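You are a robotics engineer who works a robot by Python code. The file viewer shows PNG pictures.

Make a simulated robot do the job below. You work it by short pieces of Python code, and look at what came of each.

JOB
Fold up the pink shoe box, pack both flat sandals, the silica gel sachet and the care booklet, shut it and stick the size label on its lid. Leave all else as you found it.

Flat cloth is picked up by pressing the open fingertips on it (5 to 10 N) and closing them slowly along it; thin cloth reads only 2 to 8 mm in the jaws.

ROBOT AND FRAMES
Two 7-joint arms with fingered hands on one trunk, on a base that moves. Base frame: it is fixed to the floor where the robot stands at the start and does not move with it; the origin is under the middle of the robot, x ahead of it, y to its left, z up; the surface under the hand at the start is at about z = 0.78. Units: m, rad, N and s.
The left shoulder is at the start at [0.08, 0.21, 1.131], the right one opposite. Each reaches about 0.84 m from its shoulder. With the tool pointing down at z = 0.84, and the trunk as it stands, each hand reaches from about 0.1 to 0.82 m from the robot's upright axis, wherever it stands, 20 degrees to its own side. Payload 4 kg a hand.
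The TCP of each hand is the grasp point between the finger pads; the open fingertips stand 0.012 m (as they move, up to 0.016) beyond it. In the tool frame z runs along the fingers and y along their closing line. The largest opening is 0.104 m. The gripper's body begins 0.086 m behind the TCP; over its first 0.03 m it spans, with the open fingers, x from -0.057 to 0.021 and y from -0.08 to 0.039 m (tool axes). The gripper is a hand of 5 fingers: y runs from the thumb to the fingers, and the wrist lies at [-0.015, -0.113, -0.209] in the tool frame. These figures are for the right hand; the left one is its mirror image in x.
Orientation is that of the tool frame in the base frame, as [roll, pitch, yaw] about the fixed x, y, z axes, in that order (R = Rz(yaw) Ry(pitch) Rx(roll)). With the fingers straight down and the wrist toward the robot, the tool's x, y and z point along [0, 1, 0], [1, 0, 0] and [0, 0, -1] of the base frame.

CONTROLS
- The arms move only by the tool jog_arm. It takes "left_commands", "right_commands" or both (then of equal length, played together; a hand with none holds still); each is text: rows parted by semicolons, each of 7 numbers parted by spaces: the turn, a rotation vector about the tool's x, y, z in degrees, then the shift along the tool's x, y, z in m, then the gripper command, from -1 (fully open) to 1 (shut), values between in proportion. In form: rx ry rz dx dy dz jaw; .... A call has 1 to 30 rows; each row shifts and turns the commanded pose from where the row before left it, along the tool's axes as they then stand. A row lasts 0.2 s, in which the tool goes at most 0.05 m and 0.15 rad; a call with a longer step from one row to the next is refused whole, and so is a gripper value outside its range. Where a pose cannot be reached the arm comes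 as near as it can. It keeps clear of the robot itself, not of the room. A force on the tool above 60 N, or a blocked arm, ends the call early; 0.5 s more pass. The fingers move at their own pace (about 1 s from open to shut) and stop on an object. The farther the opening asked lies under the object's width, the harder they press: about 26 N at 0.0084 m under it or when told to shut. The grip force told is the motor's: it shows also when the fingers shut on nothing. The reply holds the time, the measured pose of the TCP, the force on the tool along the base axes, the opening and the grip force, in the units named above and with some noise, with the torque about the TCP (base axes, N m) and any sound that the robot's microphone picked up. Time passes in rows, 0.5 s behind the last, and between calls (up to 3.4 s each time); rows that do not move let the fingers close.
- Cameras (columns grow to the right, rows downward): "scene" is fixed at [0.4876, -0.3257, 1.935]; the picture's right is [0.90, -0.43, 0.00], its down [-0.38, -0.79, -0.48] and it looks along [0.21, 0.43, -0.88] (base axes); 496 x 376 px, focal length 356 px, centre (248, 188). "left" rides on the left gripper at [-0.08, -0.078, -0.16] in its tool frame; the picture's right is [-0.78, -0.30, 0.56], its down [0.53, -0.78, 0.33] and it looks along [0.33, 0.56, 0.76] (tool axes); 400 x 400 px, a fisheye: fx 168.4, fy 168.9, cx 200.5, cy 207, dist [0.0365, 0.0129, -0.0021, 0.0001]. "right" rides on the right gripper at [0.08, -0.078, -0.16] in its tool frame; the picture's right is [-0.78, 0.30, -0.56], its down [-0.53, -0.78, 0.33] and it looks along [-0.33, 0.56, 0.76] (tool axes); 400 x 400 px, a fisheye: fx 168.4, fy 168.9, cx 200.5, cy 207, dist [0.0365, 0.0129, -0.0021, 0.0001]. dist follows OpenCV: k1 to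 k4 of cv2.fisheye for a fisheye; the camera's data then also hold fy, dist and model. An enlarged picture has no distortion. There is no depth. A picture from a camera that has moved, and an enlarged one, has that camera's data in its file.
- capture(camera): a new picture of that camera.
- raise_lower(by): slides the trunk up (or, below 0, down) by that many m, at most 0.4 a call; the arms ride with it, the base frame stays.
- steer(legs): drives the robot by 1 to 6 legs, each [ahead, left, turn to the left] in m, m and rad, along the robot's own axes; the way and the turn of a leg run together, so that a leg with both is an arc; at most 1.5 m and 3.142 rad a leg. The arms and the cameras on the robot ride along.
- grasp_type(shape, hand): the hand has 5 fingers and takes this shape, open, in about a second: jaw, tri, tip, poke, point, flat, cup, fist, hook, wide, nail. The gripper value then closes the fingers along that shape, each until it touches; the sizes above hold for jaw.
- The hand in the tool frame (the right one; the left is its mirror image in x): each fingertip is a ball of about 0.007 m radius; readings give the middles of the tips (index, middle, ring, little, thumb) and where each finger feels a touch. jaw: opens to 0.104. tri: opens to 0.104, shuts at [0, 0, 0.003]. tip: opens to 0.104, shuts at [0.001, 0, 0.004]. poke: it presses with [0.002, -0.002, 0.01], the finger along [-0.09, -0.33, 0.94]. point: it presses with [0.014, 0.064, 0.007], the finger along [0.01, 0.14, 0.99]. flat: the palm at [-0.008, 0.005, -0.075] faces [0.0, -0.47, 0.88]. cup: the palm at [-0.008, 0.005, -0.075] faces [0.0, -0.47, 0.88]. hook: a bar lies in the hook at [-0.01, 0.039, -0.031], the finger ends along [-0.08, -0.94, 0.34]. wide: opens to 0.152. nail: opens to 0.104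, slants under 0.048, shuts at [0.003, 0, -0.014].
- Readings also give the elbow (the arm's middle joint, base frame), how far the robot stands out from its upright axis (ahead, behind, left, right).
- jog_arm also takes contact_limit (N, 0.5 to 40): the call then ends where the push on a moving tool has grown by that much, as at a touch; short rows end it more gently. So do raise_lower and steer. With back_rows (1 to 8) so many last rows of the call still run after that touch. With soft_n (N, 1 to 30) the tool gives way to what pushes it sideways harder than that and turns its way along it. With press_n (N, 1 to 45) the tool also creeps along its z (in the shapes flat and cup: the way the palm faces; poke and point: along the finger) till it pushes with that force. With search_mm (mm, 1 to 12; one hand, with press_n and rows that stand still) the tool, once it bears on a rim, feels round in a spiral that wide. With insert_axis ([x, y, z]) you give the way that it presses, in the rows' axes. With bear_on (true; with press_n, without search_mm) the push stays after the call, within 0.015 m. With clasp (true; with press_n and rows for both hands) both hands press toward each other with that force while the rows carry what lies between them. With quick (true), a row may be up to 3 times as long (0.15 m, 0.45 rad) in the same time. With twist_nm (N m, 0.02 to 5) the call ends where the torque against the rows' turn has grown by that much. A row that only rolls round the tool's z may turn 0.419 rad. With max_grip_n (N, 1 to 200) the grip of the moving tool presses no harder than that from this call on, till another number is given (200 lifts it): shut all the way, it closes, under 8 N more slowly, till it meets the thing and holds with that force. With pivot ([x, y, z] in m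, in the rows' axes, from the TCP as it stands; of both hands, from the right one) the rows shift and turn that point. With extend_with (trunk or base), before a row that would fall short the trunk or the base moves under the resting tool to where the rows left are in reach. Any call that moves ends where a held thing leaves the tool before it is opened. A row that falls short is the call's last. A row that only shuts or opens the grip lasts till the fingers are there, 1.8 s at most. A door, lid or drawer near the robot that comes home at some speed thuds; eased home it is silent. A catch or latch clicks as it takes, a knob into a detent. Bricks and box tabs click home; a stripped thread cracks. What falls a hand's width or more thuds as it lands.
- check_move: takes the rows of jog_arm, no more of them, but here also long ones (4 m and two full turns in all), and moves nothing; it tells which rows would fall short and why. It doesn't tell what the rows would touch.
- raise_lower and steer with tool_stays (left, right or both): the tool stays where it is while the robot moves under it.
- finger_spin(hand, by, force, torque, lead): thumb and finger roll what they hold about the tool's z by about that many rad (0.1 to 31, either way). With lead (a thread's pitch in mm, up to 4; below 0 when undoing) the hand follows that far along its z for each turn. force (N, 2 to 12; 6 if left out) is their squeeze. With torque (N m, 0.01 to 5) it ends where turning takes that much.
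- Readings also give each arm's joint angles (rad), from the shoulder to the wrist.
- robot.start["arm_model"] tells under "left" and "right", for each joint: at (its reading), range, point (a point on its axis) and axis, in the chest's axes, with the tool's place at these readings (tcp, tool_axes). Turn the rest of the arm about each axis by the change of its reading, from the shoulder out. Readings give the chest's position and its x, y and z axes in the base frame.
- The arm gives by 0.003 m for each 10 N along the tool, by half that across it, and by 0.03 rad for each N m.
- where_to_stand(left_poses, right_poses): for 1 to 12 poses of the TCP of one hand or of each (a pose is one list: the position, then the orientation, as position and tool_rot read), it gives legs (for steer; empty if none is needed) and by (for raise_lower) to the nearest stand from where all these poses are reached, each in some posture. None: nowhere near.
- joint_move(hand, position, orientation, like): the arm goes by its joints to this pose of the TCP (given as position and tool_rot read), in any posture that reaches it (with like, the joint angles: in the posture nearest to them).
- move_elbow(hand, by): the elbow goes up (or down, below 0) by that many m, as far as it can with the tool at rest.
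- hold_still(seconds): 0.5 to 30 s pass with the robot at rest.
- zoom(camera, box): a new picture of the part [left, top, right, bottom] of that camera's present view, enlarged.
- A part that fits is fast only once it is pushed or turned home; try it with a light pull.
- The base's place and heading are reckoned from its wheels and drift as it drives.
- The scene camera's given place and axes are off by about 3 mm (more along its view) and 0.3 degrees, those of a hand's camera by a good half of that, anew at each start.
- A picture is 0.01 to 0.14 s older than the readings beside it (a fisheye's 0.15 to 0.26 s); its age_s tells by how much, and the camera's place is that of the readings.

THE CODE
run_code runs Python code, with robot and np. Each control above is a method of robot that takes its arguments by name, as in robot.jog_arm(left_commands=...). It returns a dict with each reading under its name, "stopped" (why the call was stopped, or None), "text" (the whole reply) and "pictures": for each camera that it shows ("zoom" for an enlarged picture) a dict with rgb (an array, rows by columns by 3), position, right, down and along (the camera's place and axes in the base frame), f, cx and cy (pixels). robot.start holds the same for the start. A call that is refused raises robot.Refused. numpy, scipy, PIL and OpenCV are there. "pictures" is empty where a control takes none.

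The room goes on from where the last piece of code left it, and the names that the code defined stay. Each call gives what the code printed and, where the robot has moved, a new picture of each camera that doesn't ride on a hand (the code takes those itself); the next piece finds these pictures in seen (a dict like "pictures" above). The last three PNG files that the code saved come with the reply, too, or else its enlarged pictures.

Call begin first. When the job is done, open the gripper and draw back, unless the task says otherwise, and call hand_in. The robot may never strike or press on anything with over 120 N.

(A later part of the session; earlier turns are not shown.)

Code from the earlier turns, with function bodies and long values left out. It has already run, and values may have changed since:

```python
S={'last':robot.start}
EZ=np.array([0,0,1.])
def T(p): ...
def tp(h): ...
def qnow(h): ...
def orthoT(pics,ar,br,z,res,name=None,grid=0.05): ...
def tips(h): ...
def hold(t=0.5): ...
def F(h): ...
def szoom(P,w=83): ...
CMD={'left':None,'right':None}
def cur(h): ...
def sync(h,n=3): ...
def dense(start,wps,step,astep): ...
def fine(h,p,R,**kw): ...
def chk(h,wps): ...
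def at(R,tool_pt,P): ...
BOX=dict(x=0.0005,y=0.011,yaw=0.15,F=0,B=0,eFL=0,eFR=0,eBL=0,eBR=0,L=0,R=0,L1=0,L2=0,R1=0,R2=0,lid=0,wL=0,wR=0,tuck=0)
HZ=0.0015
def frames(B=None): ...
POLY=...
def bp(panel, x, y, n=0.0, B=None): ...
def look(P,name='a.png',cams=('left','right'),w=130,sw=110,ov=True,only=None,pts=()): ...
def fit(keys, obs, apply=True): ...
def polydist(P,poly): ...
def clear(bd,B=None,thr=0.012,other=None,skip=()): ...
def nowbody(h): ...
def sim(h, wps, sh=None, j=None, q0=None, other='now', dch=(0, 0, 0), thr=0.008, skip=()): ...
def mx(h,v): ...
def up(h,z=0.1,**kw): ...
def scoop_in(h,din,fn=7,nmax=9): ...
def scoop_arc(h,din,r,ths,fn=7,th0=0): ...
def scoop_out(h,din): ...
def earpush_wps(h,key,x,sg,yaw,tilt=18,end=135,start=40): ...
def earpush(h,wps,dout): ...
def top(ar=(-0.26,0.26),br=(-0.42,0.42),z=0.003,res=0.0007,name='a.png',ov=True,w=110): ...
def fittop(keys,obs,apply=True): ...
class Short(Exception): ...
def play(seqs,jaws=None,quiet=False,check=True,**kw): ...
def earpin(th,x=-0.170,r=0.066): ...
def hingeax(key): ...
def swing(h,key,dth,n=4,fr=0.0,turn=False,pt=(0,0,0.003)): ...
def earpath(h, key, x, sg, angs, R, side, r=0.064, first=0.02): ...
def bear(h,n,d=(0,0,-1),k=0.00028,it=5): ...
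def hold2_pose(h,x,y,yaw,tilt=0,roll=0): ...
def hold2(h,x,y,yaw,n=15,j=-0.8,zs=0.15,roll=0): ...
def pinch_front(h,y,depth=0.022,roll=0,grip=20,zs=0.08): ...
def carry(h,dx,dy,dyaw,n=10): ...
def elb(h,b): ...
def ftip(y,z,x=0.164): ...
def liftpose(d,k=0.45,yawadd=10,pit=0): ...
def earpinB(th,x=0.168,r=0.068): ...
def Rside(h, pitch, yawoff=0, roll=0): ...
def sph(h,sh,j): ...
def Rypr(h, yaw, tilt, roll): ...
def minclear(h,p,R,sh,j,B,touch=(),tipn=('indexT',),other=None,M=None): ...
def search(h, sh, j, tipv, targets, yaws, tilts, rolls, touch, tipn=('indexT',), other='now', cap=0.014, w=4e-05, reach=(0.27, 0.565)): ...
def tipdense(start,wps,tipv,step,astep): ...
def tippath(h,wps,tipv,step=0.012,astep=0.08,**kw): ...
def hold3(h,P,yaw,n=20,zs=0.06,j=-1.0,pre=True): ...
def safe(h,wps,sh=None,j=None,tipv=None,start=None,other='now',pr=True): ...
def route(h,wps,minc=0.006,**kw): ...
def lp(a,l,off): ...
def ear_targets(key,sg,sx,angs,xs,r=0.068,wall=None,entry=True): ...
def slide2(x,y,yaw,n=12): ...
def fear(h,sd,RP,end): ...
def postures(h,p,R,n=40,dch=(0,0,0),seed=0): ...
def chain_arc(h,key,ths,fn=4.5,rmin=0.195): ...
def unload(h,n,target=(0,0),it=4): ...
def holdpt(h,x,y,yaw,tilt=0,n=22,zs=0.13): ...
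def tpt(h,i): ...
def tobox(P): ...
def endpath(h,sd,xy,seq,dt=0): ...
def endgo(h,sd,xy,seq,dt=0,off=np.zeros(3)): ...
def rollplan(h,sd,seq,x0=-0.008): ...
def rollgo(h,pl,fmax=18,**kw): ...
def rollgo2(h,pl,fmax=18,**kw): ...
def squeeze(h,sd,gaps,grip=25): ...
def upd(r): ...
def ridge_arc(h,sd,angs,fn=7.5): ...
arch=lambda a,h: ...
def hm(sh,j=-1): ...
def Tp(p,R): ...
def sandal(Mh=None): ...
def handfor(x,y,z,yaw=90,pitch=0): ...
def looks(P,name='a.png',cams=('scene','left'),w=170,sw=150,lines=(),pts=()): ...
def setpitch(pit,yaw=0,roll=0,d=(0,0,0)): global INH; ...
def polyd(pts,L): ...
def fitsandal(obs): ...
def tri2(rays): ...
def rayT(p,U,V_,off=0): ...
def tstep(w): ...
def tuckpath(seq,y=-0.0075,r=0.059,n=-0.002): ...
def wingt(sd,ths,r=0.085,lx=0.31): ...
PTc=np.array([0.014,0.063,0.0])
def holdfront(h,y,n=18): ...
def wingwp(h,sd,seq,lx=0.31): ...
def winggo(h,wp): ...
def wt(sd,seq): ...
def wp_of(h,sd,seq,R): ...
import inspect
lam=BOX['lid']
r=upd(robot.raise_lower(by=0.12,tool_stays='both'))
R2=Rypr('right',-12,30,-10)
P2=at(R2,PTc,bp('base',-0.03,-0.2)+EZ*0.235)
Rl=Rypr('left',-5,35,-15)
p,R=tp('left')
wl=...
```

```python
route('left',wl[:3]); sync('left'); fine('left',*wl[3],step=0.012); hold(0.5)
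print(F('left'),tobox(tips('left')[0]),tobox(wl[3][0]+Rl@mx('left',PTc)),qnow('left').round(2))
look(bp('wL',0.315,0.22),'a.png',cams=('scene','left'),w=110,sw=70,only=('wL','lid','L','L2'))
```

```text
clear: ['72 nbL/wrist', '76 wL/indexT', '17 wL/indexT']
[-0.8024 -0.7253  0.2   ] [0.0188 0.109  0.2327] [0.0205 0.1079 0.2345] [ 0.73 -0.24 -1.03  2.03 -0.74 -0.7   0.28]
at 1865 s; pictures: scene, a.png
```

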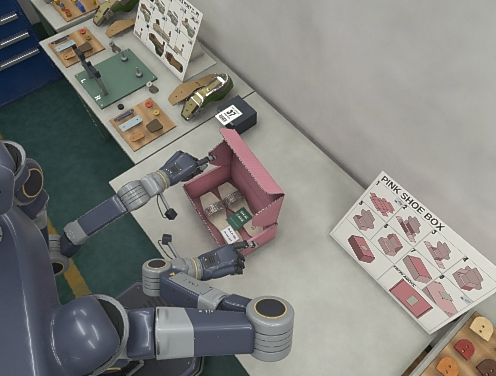

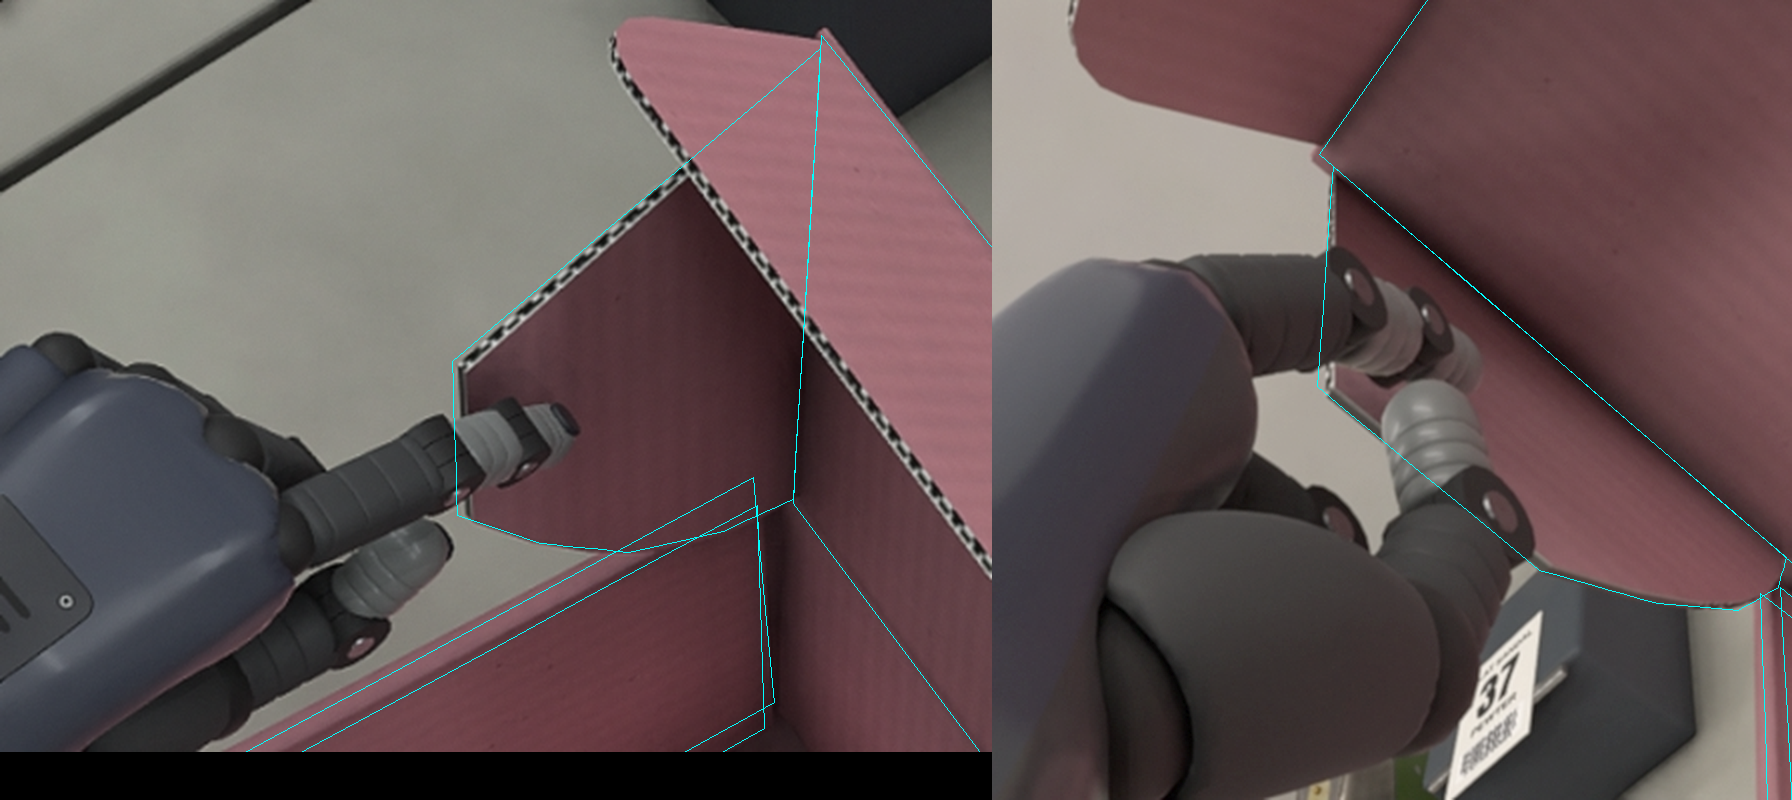

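```python
winggo('left',wp_of('left','L',[(th,lam,0.088,0.315,0.0085) for th in (97,95,93.2)],Rl))
hold(0.5); print(F('left'),tobox(tips('left')[0]))
w0=wp_of('left','L',[(96,lam,0.088,0.315,0.016),(96,lam,0.125,0.315,0.014)],Rl)
tippath('left',[w[:2] for w in w0],mx('left',PTc))
look(bp('wL',0.315,0.22),'a.png',cams=('scene','left'),w=110,sw=70,only=('wL','lid','L','L2'))
```

```text
{'wL': 97, 'lid': np.float64(-2.7042)} [-0.1  0.9 -0.1] [ 0.6  0.  -0.3] None
{'wL': 95, 'lid': np.float64(-2.7042)} [ 0.5 -0.2 -1. ] [ 0.5 -0.2  0.1] None
{'wL': 93.2, 'lid': np.float64(-2.7042)} [ 0.4 -0.8  0.7] [-0.2 -0.   0.2] None
[0.1215 0.0724 0.2   ] [0.0179 0.1231 0.2344]
at 1869 s; pictures: scene, a.png
```

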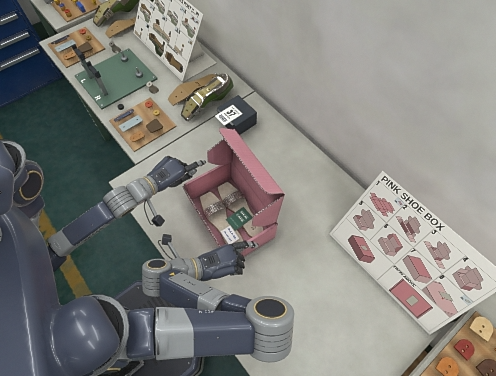

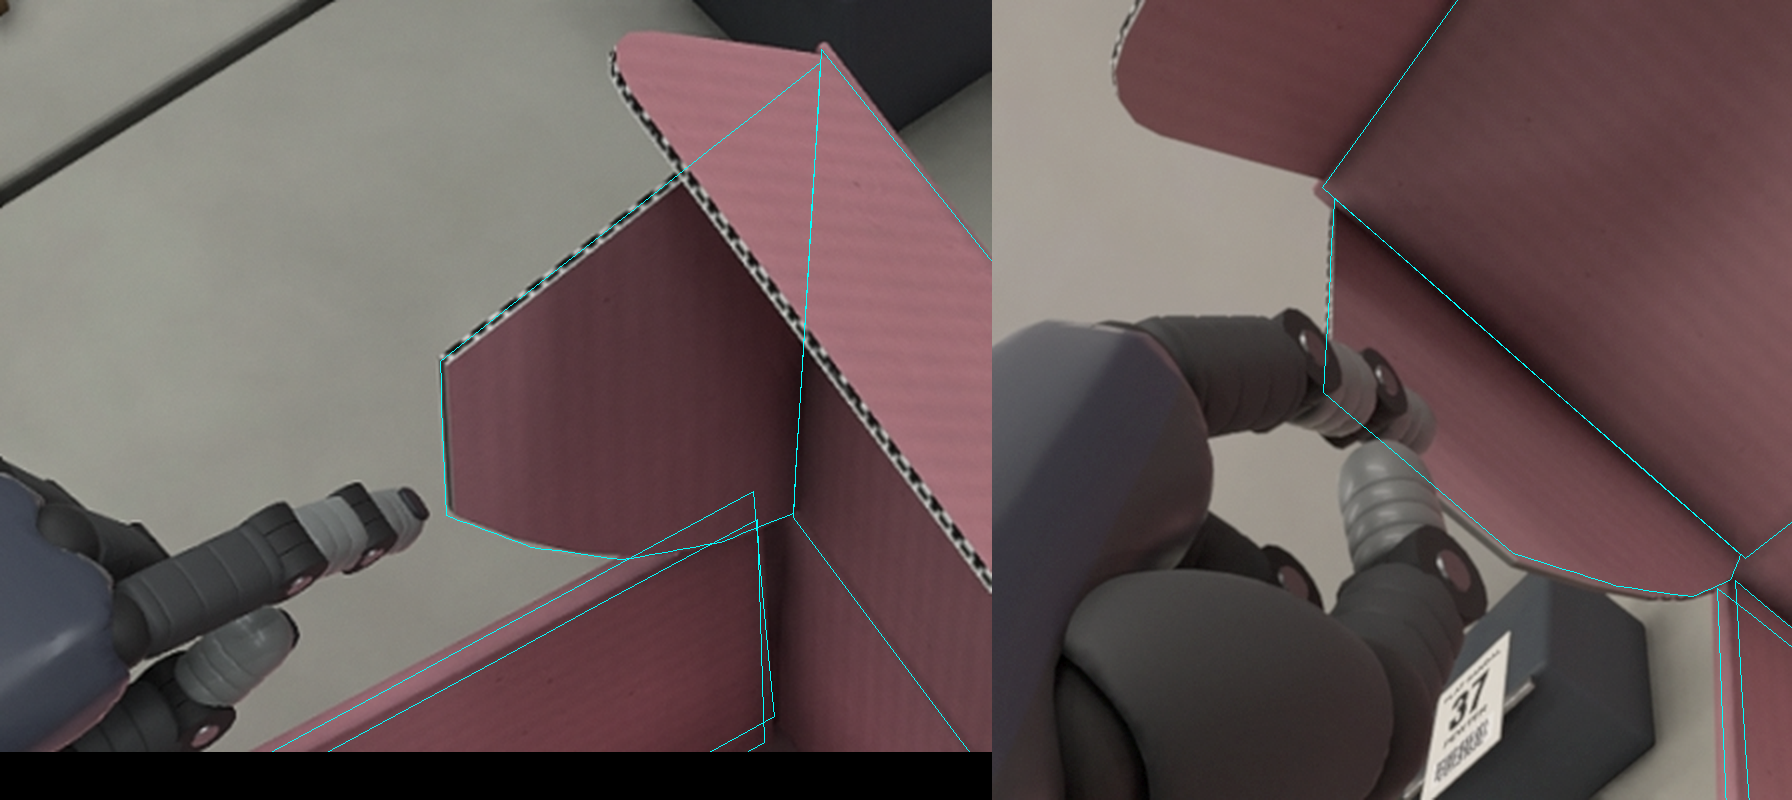

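```python
BOX['wL']=93.0
def tt(seq,y=0.0,n=-0.0085):
    out=[]
    for th,lam,r in seq:
        ch={'tuck':th,'lid':lam}; B=dict(BOX); B.update(ch); out.append((bp('tuck',0.3725+r,y,n,B),ch))
    return out
seq=[(52,-2.7,0.035),(52,12,0.033),(54,27,0.031),(56,42,0.029),(57,57,0.027),(57,72,0.025),(57,84,0.023)]
for P,ch in tt(seq): print(ch,tobox(P))
res=search('left','point',-1,mx('left',PTc),tt(seq,y=0.02),range(-100,1,10),range(0,81,10),range(-60,61,20),('tuck',),other=None)
sim('left',res,thr=0.012,other=None)
```

```text
{'tuck': 52, 'lid': -2.7} [0.0917 0.     0.3138]
{'tuck': 52, 'lid': 12} [0.0419 0.     0.3054]
{'tuck': 54, 'lid': 27} [-0.0054  0.      0.2836]
{'tuck': 56, 'lid': 42} [-0.045   0.      0.2509]
{'tuck': 57, 'lid': 57} [-0.0748  0.      0.2102]
{'tuck': 57, 'lid': 72} [-0.0932  0.      0.1641]
{'tuck': 57, 'lid': 84} [-0.0989 -0.      0.1253]
{'tuck': 52, 'lid': -2.7} (-90, 0, 0) 19 tuck/thumbT
{'tuck': 52, 'lid': 12} (-90, 0, 0) 22 tuck/indexM
{'tuck': 54, 'lid': 27} (-90, 0, 0) 24 tuck/indexM
{'tuck': 56, 'lid': 42} (-90, 0, 0) 22 lid/indexT
{'tuck': 57, 'lid': 57} (-90, 0, 0) 20 lid/indexT
{'tuck': 57, 'lid': 72} (-90, 0, 0) 16 lid/indexT
{'tuck': 57, 'lid': 84} (-90, 0, 0) 10 F/indexT
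[0.125 0.092 0.314] {'tuck': 52, 'lid': -2.7} q [ 0.2  1.4 -0.8  0.6  1.5 -1.7 -1.2]  ['tuck/indexT 1']
[0.076 0.097 0.305] {'tuck': 52, 'lid': 12} q [ 0.4  1.3 -0.9  1.   1.5 -1.6 -1. ]  ['tuck/indexT 1']
[0.029 0.102 0.284] {'tuck': 54, 'lid': 27} q [ 0.5  1.2 -1.   1.3  1.6 -1.6 -0.9]  ['tuck/indexT 1']
[-0.011  0.106  0.251] {'tuck': 56, 'lid': 42} q [ 0.7  1.2 -1.1  1.4  1.6 -1.5 -0.9]  ['tuck/indexT 2']
[-0.04  0.11  0.21] {'tuck': 57, 'lid': 57} q [ 0.8  1.1 -1.3  1.6  1.6 -1.4 -0.9]  ['tuck/indexT 1']
[-0.058  0.111  0.164] {'tuck': 57, 'lid': 72} q [ 0.8  1.  -1.4  1.6  1.5 -1.4 -0.9]  ['tuck/indexT 1']
[-0.064  0.112  0.125] {'tuck': 57, 'lid': 84} q [ 0.9  0.9 -1.4  1.6  1.4 -1.3 -1. ]  ['F/indexT 10', 'tuck/indexT 1']
at 1869 s; pictures: none, as the robot has not moved
```

```python
Rp=Rypr('left',-85,8,0); tv=mx('left',PTc)
wps=[(at(Rp,tv,P),Rp,ch) for P,ch in tt(seq,y=0.02)]
sim('left',wps,thr=0.014)
p,R=tp('left'); R1=Rypr('left',-40,25,-5)
appr=[(p+[-0.02,0.07,0.03],R),(at(R1,tv,bp('base',-0.04,0.17)+EZ*0.37),R1),(at(Rp,tv,bp('base',0.03,0.06)+EZ*0.38),Rp),(wps[0][0]+EZ*0.03,Rp)]
sim('left',appr,thr=0.02); safe('left',appr); print(chk('left',dense(cur('left'),appr,0.05,0.15)))
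```

```text
[0.12  0.092 0.305] {'tuck': 52, 'lid': -2.7} q [ 0.3  1.3 -0.7  0.8  1.5 -1.6 -1.1]  ['tuck/indexT 1']
[0.07  0.098 0.297] {'tuck': 52, 'lid': 12} q [ 0.4  1.2 -0.8  1.1  1.5 -1.6 -1. ]  ['tuck/indexT 2']
[0.023 0.103 0.275] {'tuck': 54, 'lid': 27} q [ 0.6  1.1 -0.9  1.3  1.6 -1.5 -0.9]  ['tuck/indexT 2']
[-0.016  0.107  0.242] {'tuck': 56, 'lid': 42} q [ 0.7  1.  -1.1  1.5  1.6 -1.5 -0.9]  ['tuck/indexT 2']
[-0.046  0.11   0.201] {'tuck': 57, 'lid': 57} q [ 0.9  0.9 -1.2  1.6  1.5 -1.4 -0.9]  ['tuck/indexT 2']
[-0.064  0.112  0.155] {'tuck': 57, 'lid': 72} q [ 1.   0.8 -1.3  1.6  1.4 -1.4 -1. ]  ['lid/middleP 13', 'tuck/indexT 1']
[-0.07   0.112  0.117] {'tuck': 57, 'lid': 84} q [ 1.   0.7 -1.4  1.6  1.4 -1.3 -1.1]  ['F/indexT 10', 'lid/middleP 8', 'tuck/indexT 1']
[-0.06   0.216  0.234]  q [ 0.4 -0.4 -0.4  2.3 -0.2 -0.7 -0.2]  []
[-0.039  0.24   0.346]  q [ 0.7  0.6 -0.1  2.1  1.  -1.8 -0.5]  []
[0.063 0.139 0.373]  q [ 0.5  1.3 -0.8  1.1  1.6 -1.7 -0.9]  []
[0.12  0.092 0.335]  q [ 0.3  1.4 -0.9  0.8  1.7 -1.6 -1.1]  []
clear: ['20 wL/indexT', '63 wL/indexT', '41 tuck/indexT', '18 tuck/indexT']
every row is in reach
at 1869 s; pictures: scene
```

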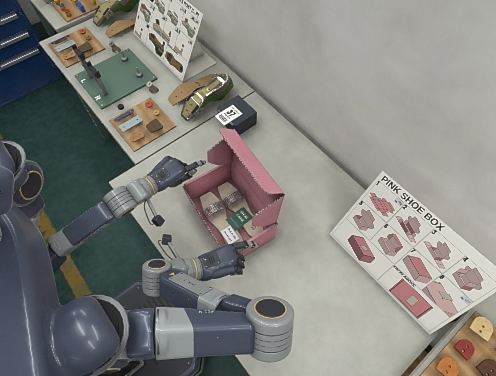

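```python
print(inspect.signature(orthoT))
for th,lam_,r_ in seq:
    B=dict(BOX); B.update(tuck=th,lid=lam_); print(lam_,clear(nowbody('right'),B,0.05))
route('left',appr[:2])
ps=szoom(bp('base',0,0,0.02),100)
im=orthoT([ps],(-0.11,0.15),(-0.16,0.2),0.02,0.0004,'a.png')
```

```text
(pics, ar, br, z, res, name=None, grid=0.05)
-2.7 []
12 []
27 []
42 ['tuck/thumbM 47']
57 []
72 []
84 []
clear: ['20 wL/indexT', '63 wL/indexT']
at 1871 s; pictures: scene, a.png
```

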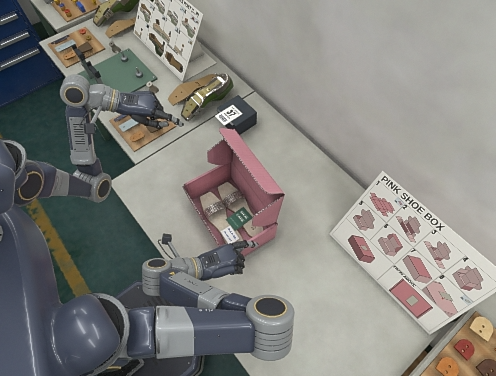

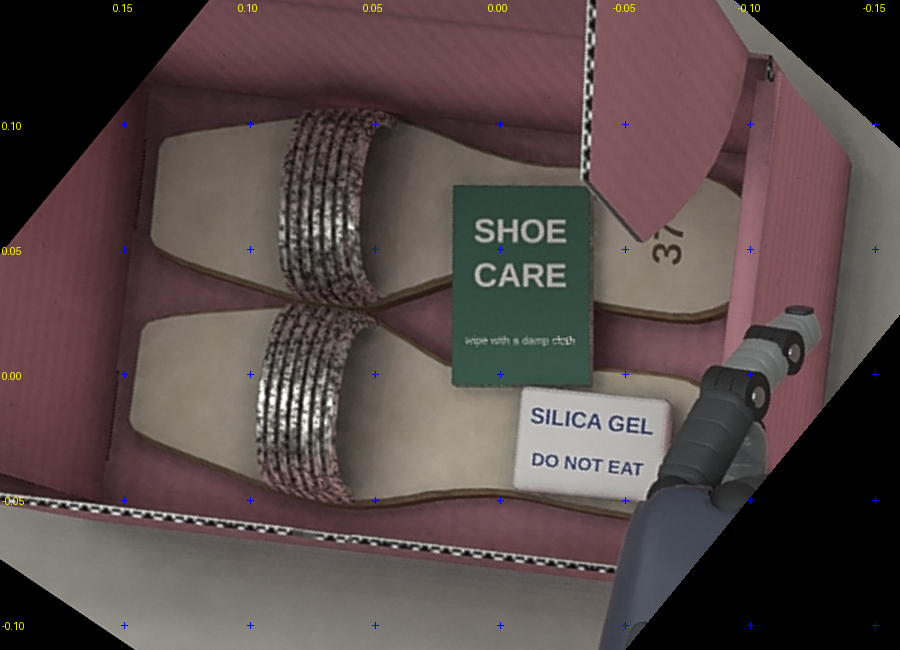

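```python
route('left',appr[2:]); sync('left'); 
w=tt([(52,-2.7,0.035)],y=0.02,n=-0.013)[0]; fine('left',at(Rp,tv,w[0]),Rp,step=0.01)
print(tobox(tips('left')[0]),tobox(w[0]))
def lidgo(h,R,tv,seq,y):
    for P,ch in tt(seq,y=y):
        tippath(h,[(at(R,tv,P),R)],tv,step=0.008,astep=0.06,quiet=True); BOX.update(ch); r=S['last']
        print(ch,F(h).round(1),[None if t is None else np.round(t,3).tolist() for t in r.get(h+'_touch') or []])
        if r['stopped'] or np.linalg.norm(F(h))>12: print('halt',r['stopped']); return False
    return True
lidgo('left',Rp,tv,[(52,-2.7,0.035),(52,5,0.034),(52,12,0.033),(53,20,0.032)],0.02)
look(bp('base',0.03,0,0.17),'a.png',cams=('scene','left'),w=190,sw=150)
```

```text
clear: ['41 tuck/indexT', '18 tuck/indexT']
[0.0974 0.0203 0.3171] [0.0948 0.02   0.3171]
{'tuck': 52, 'lid': -2.7} [-0.1 -0.2  0.2] []
{'tuck': 52, 'lid': 5} [ 0.5 -0.   0.7] [[-0.016, 0.061, 0.005], None, None, None, None]
{'tuck': 52, 'lid': 12} [0.2 0.1 1. ] [[-0.017, 0.062, 0.005], None, None, None, None]
{'tuck': 53, 'lid': 20} [0.1 0.6 2.1] [[-0.015, 0.061, 0.005], None, None, None, None]
at 1884 s; pictures: scene, a.png
```

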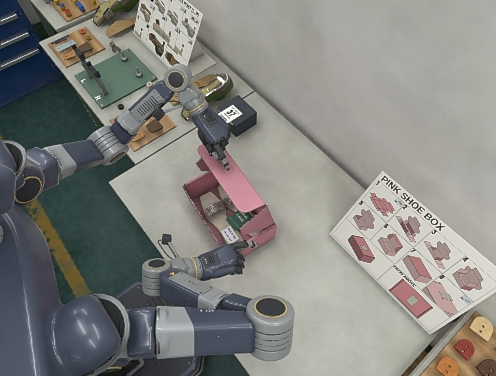

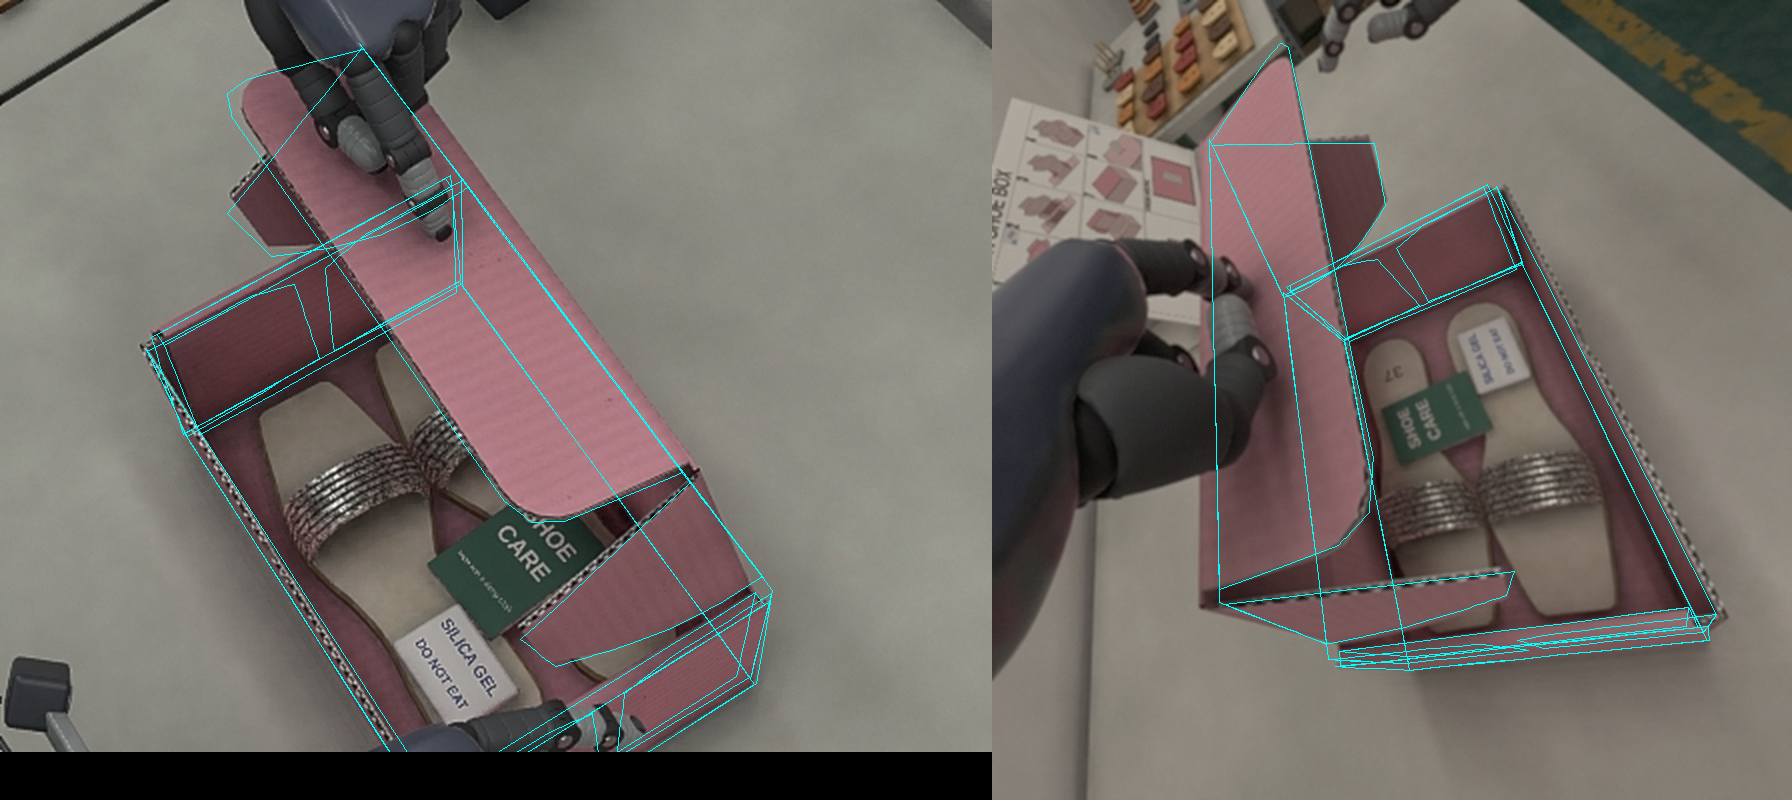

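```python
fit(['B','lid','wL','wR','x'],[('left','lid',0.3725,0.135,1208,603),('left','lid',0.3725,-0.135,1212,143),('left','wL',0.332,0.235,1498,573),('left','wR',0.332,-0.235,1368,137),('left','wR',0.275,-0.235,1385,198),
 ('scene','wL',0.332,0.235,232,193),('scene','wL',0.275,0.235,268,243),('scene','wR',0.332,-0.235,521,628),('scene','lid',0.3725,-0.135,695,470)],apply=False)
looks(bp('base',0.07,-0.135,0.11),'a.png',cams=('scene','right'),w=70,sw=50)
looks(bp('base',0.07,0.135,0.11),'b.png',cams=('scene','left'),w=70,sw=50)
```

```text
{'B': np.float64(90.709), 'lid': np.float64(13.6178), 'wL': np.float64(92.2148), 'wR': np.float64(91.7684), 'x': np.float64(0.0216)} resid [ -5.   2. -11.  -1.   7.   2.  -1.   2.  -2.   4.  -4.   8.  -1.   5.   2.   1.   4.   0.]
at 1884 s; pictures: a.png, b.png
```

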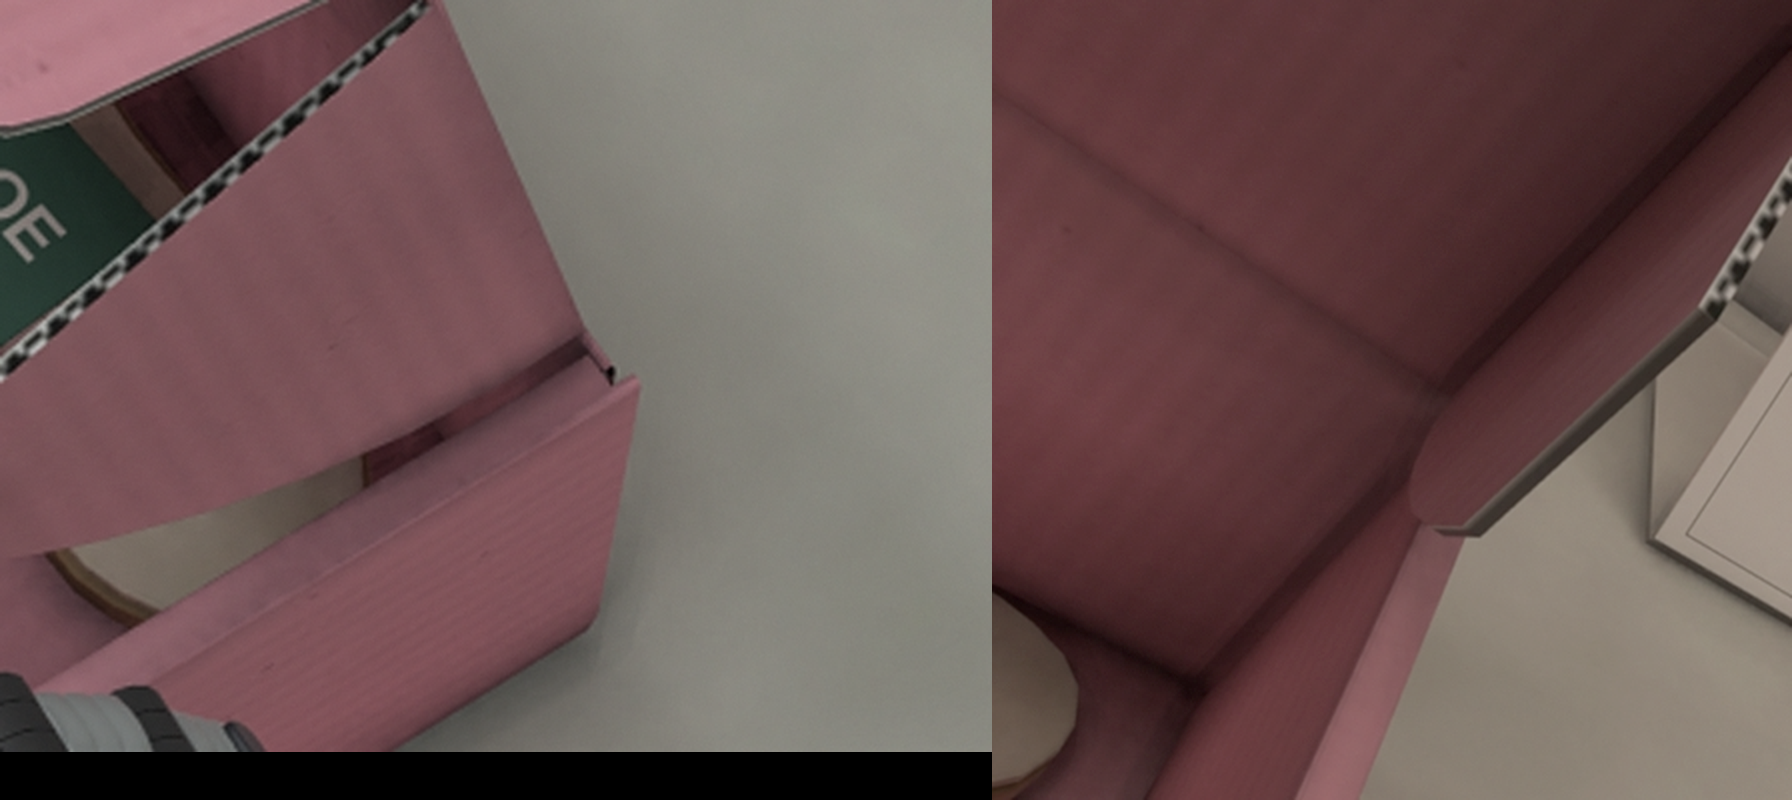

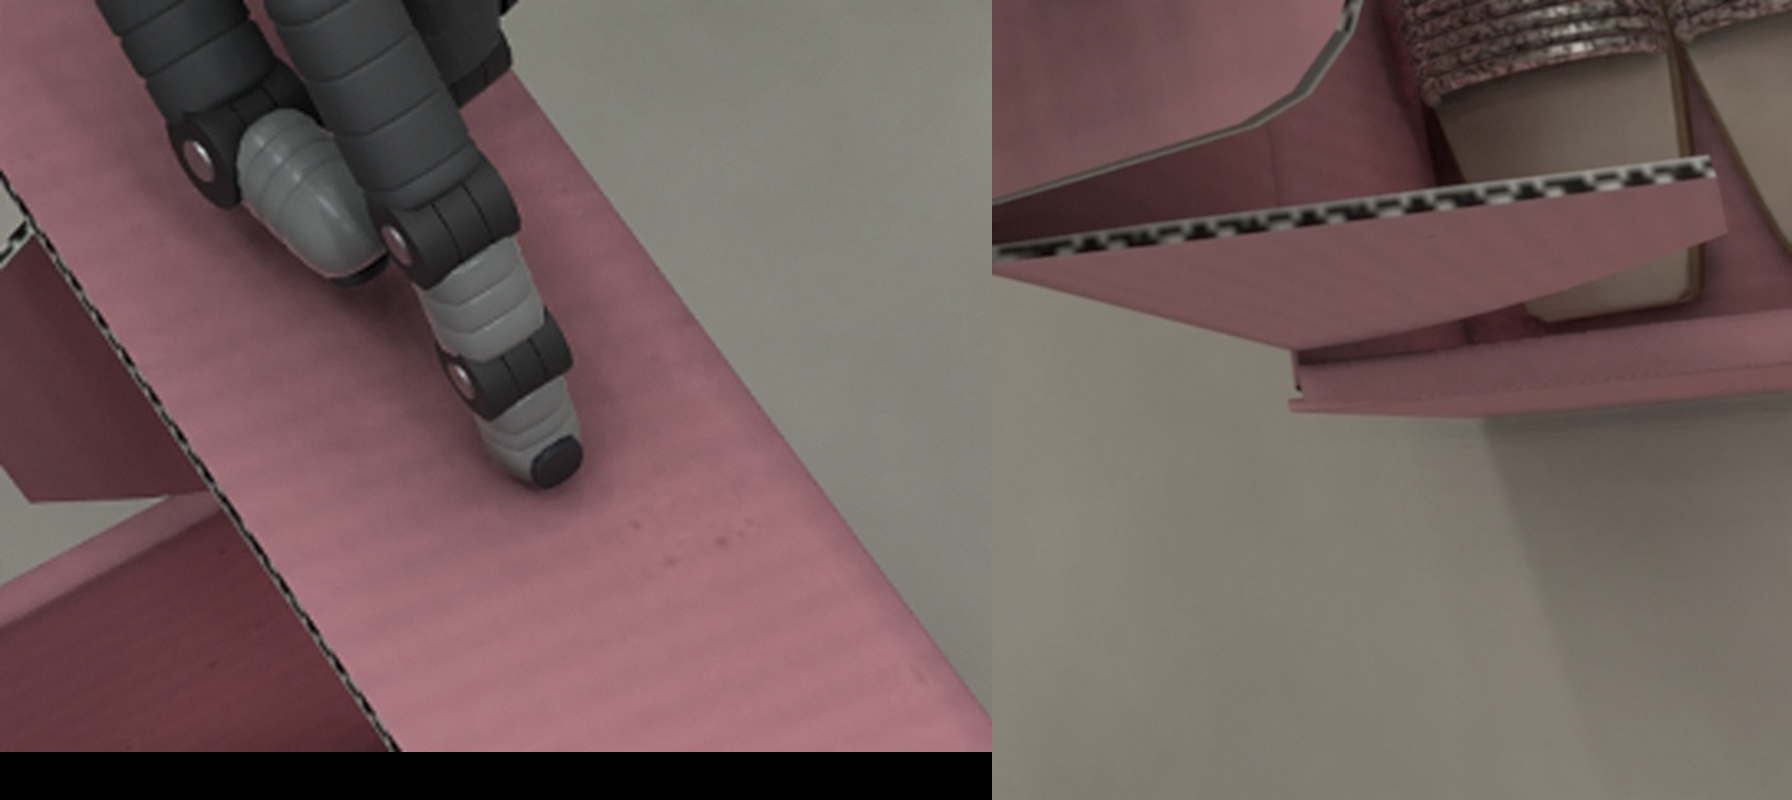

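```python
BOX.update(B=90,lid=15,tuck=62,x=0.019,wL=92.3,wR=91.8)
P=tips('left')[0]; M=frames()['tuck']; print('tip in tuck',(M[:3,:3].T@(P-M[:3,3]))-[0.3725,0,HZ])
lidgo('left',Rp,tv,[(62,22,0.034),(63,30,0.033),(64,38,0.032),(65,48,0.030)],0.02)
look(bp('base',0.0,0,0.15),'a.png',cams=('scene','left'),w=190,sw=150)
```

```text
tip in tuck [ 0.0326  0.0187 -0.0099]
{'tuck': 62, 'lid': 22} [0.3 0.5 1.6] [[-0.014, 0.063, 0.005], None, None, None, None]
{'tuck': 63, 'lid': 30} [ 1.7 -1.   1.8] [[-0.014, 0.062, 0.006], None, None, None, None]
{'tuck': 64, 'lid': 38} [-0.1  0.1  2.1] [[-0.014, 0.062, 0.005], None, None, None, None]
{'tuck': 65, 'lid': 48} [-1.2  0.9  2.4] [[-0.011, 0.066, 0.005], None, None, None, None]
at 1889 s; pictures: scene, a.png
```

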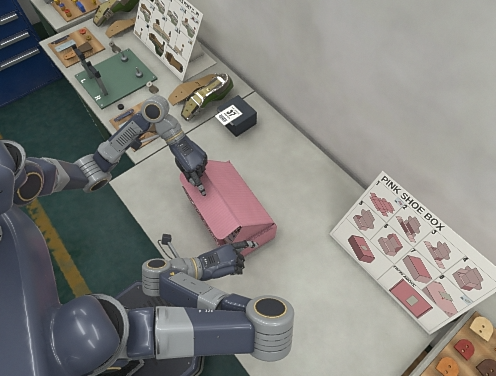

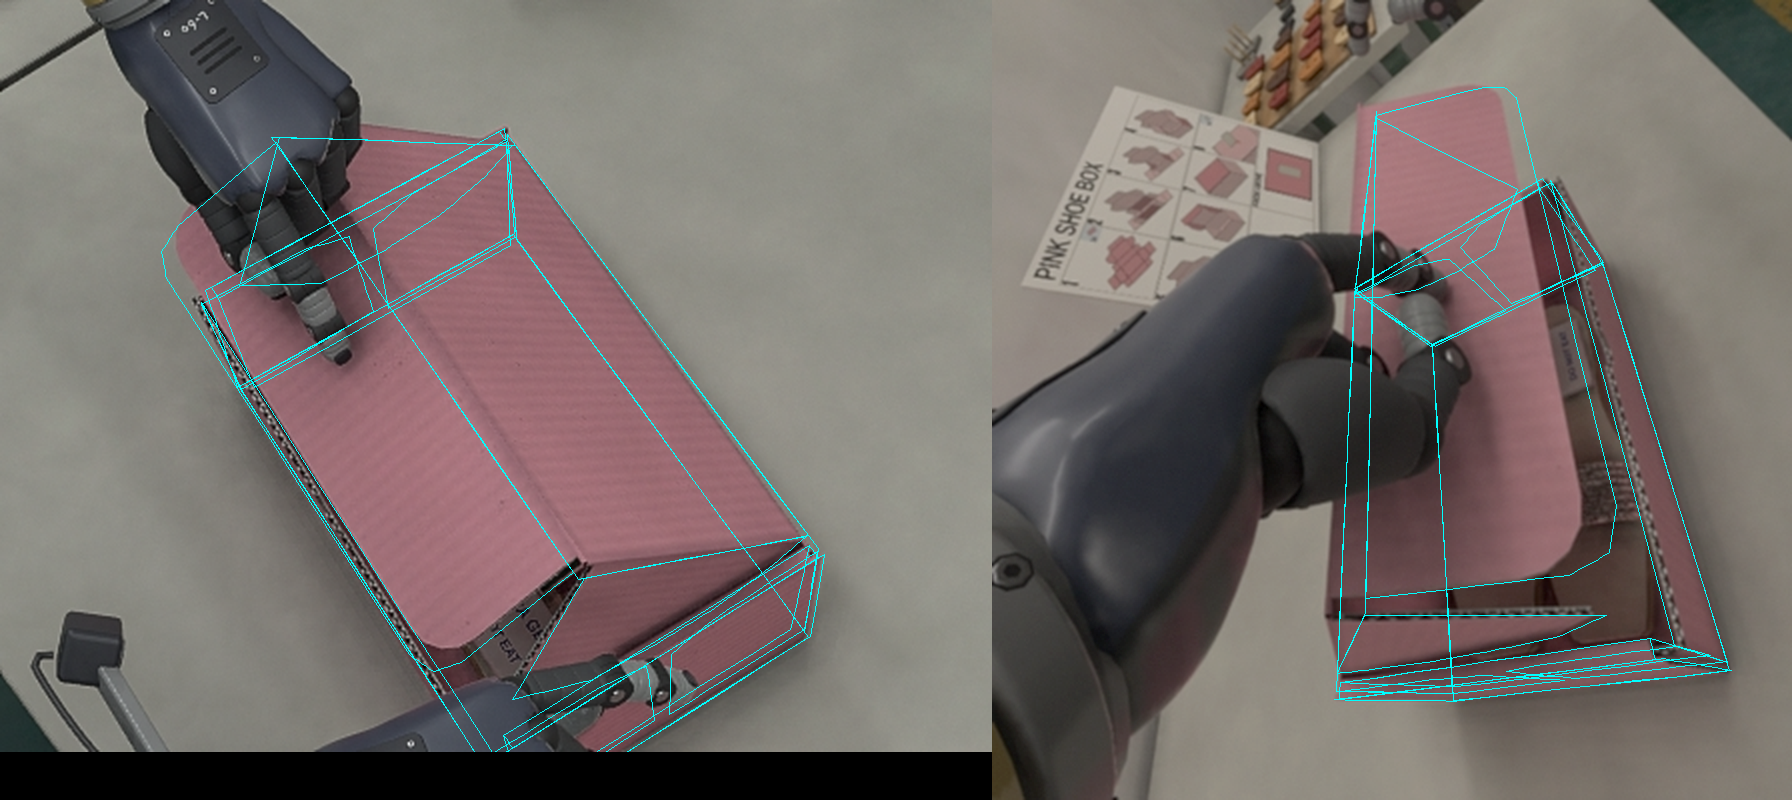

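```python
print(POLY['tuck'], POLY['F'])
fit(['B','lid','tuck','wL'],[('left','lid',0.3725,0.135,1330,608),('left','lid',0.3725,-0.135,1360,107),('left','wL',0.332,0.235,1590,612),('scene','lid',0.3725,-0.135,584,562),('left','tuck',*[p for p in POLY['tuck'] if p[0]>0.45 and p[1]>0][0],1581,497)])
P=tips('left')[0]; M=frames()['tuck']; print('tip in tuck',(M[:3,:3].T@(P-M[:3,3]))-[0.3725,0,HZ]); hold(1); print(F('left'))
look(bp('base',0.0,0,0.15),'a.png',cams=('right','left'),w=190,sw=150)
```

```text
[(0.3725, -0.131), (0.435, -0.131), (0.448, -0.126), (0.453, -0.113), (0.453, 0.113), (0.448, 0.126), (0.435, 0.131), (0.3725, 0.131)] [(-0.197, -0.143), (-0.0895, -0.143), (-0.0895, 0.143), (-0.197, 0.143)]
{'B': np.float64(90.798), 'lid': np.float64(43.3138), 'tuck': np.float64(62.9754), 'wL': np.float64(92.5687)} resid [-0.  5. -2.  0.  5. -1.  7.  2.  1. -1.]
tip in tuck [ 0.0375  0.0203 -0.0011]
[-1.6983 -0.1892  2.6   ]
at 1890 s; pictures: scene, a.png
```

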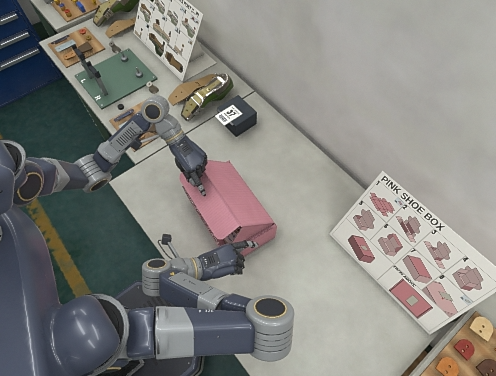

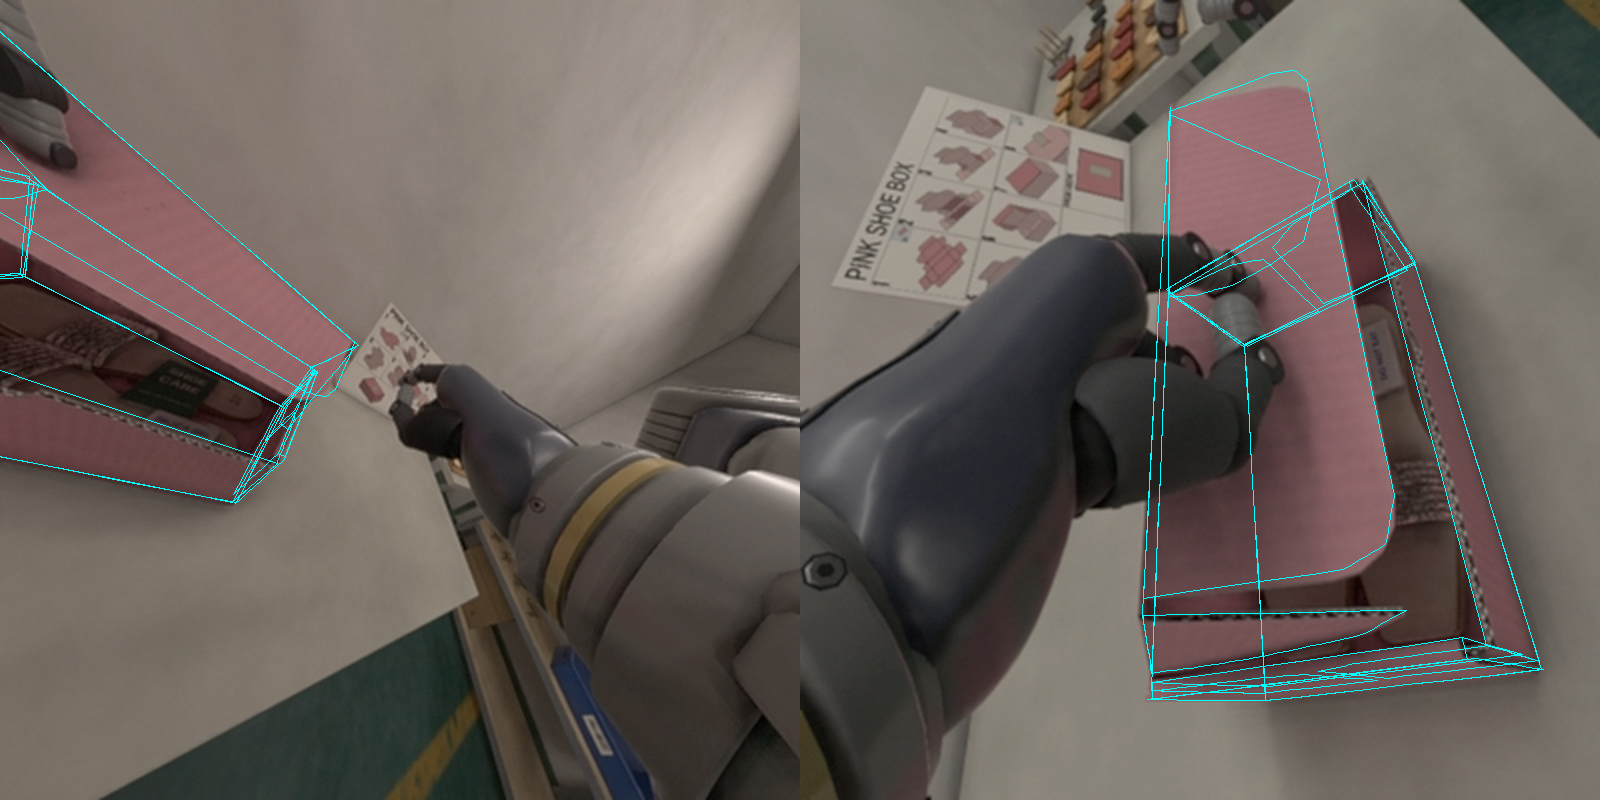

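```python
fit(['B','lid','tuck','x','F'],[('left','lid',0.3725,0.135,1138,608),('left','lid',0.3725,-0.135,1168,107),('left','wL',0.332,0.235,1398,612),('left','tuck',0.453,0.113,1389,497),('left','tuck',0.448,-0.126,1298,88),('right','lid',0.3725,-0.135,355,346),('right','tuck',0.453,-0.113,296,398),('right','F',-0.197,-0.143,250,458),('left','F',-0.197,0.143,1495,655),('left','F',-0.0895,0.143,1540,666),('right','F',-0.0895,-0.143,233,500)])
P=tips('left')[0]; M=frames()['tuck']; print('tip in tuck',(M[:3,:3].T@(P-M[:3,3]))-[0.3725,0,HZ])
look(bp('base',0.0,0,0.15),'a.png',cams=('right','scene'),w=130,sw=130)
```

```text
{'B': np.float64(90.2639), 'lid': np.float64(43.984), 'tuck': np.float64(68.3879), 'x': np.float64(0.0201), 'F': np.float64(84.585)} resid [  1.   6.   0.   3.   4.  -0.   2.   9.  -3.  -3.   3.  -1.   5.  -3.  26.   8.  -0. -11.  -3.  -4.  -0.   1.]
tip in tuck [ 0.0394  0.02   -0.0058]
at 1890 s; pictures: a.png
```

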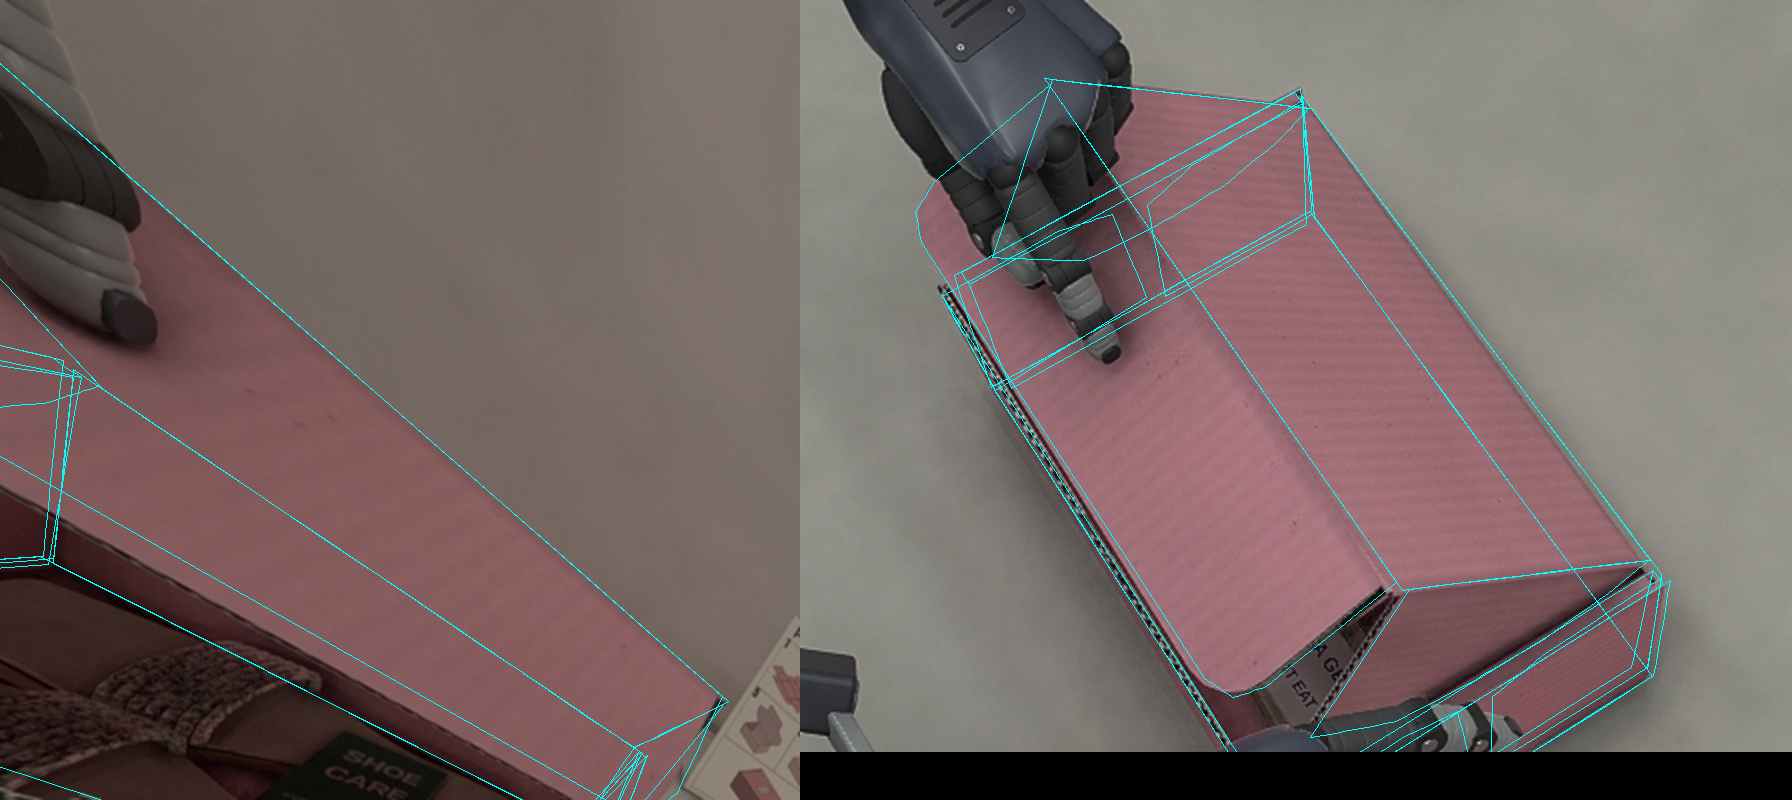

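```python
BOX.update(B=90,lid=44.5,tuck=71.5,x=0.020,yaw=-6.8,F=87)
P=tips('left')[0]; M=frames()['tuck']; print('tip in tuck',(M[:3,:3].T@(P-M[:3,3]))-[0.3725,0,HZ])
lidgo('left',Rp,tv,[(69,49,0.039),(68,56,0.038),(67,63,0.037),(66,70,0.036)],0.02)
hold(0.5); print(F('left'))
look(bp('base',-0.02,0,0.13),'a.png',cams=('right','left'),w=170,sw=130)
```

```text
tip in tuck [ 0.0388  0.0192 -0.0086]
{'tuck': 69, 'lid': 49} [-1.2 -0.3  2.2] [[-0.01, 0.067, 0.005], None, None, None, None]
{'tuck': 68, 'lid': 56} [-1.7 -0.1  2.2] [[-0.01, 0.067, 0.006], None, None, None, None]
{'tuck': 67, 'lid': 63} [-2.4  0.5  2.8] [[-0.009, 0.066, 0.006], None, None, None, None]
{'tuck': 66, 'lid': 70} [-1.4 -0.3  1.1] [[-0.01, 0.068, 0.005], None, [0.027, 0.01, -0.034], None, None]
[-1.1902 -0.6272  1.3   ]
at 1895 s; pictures: scene, a.png
```

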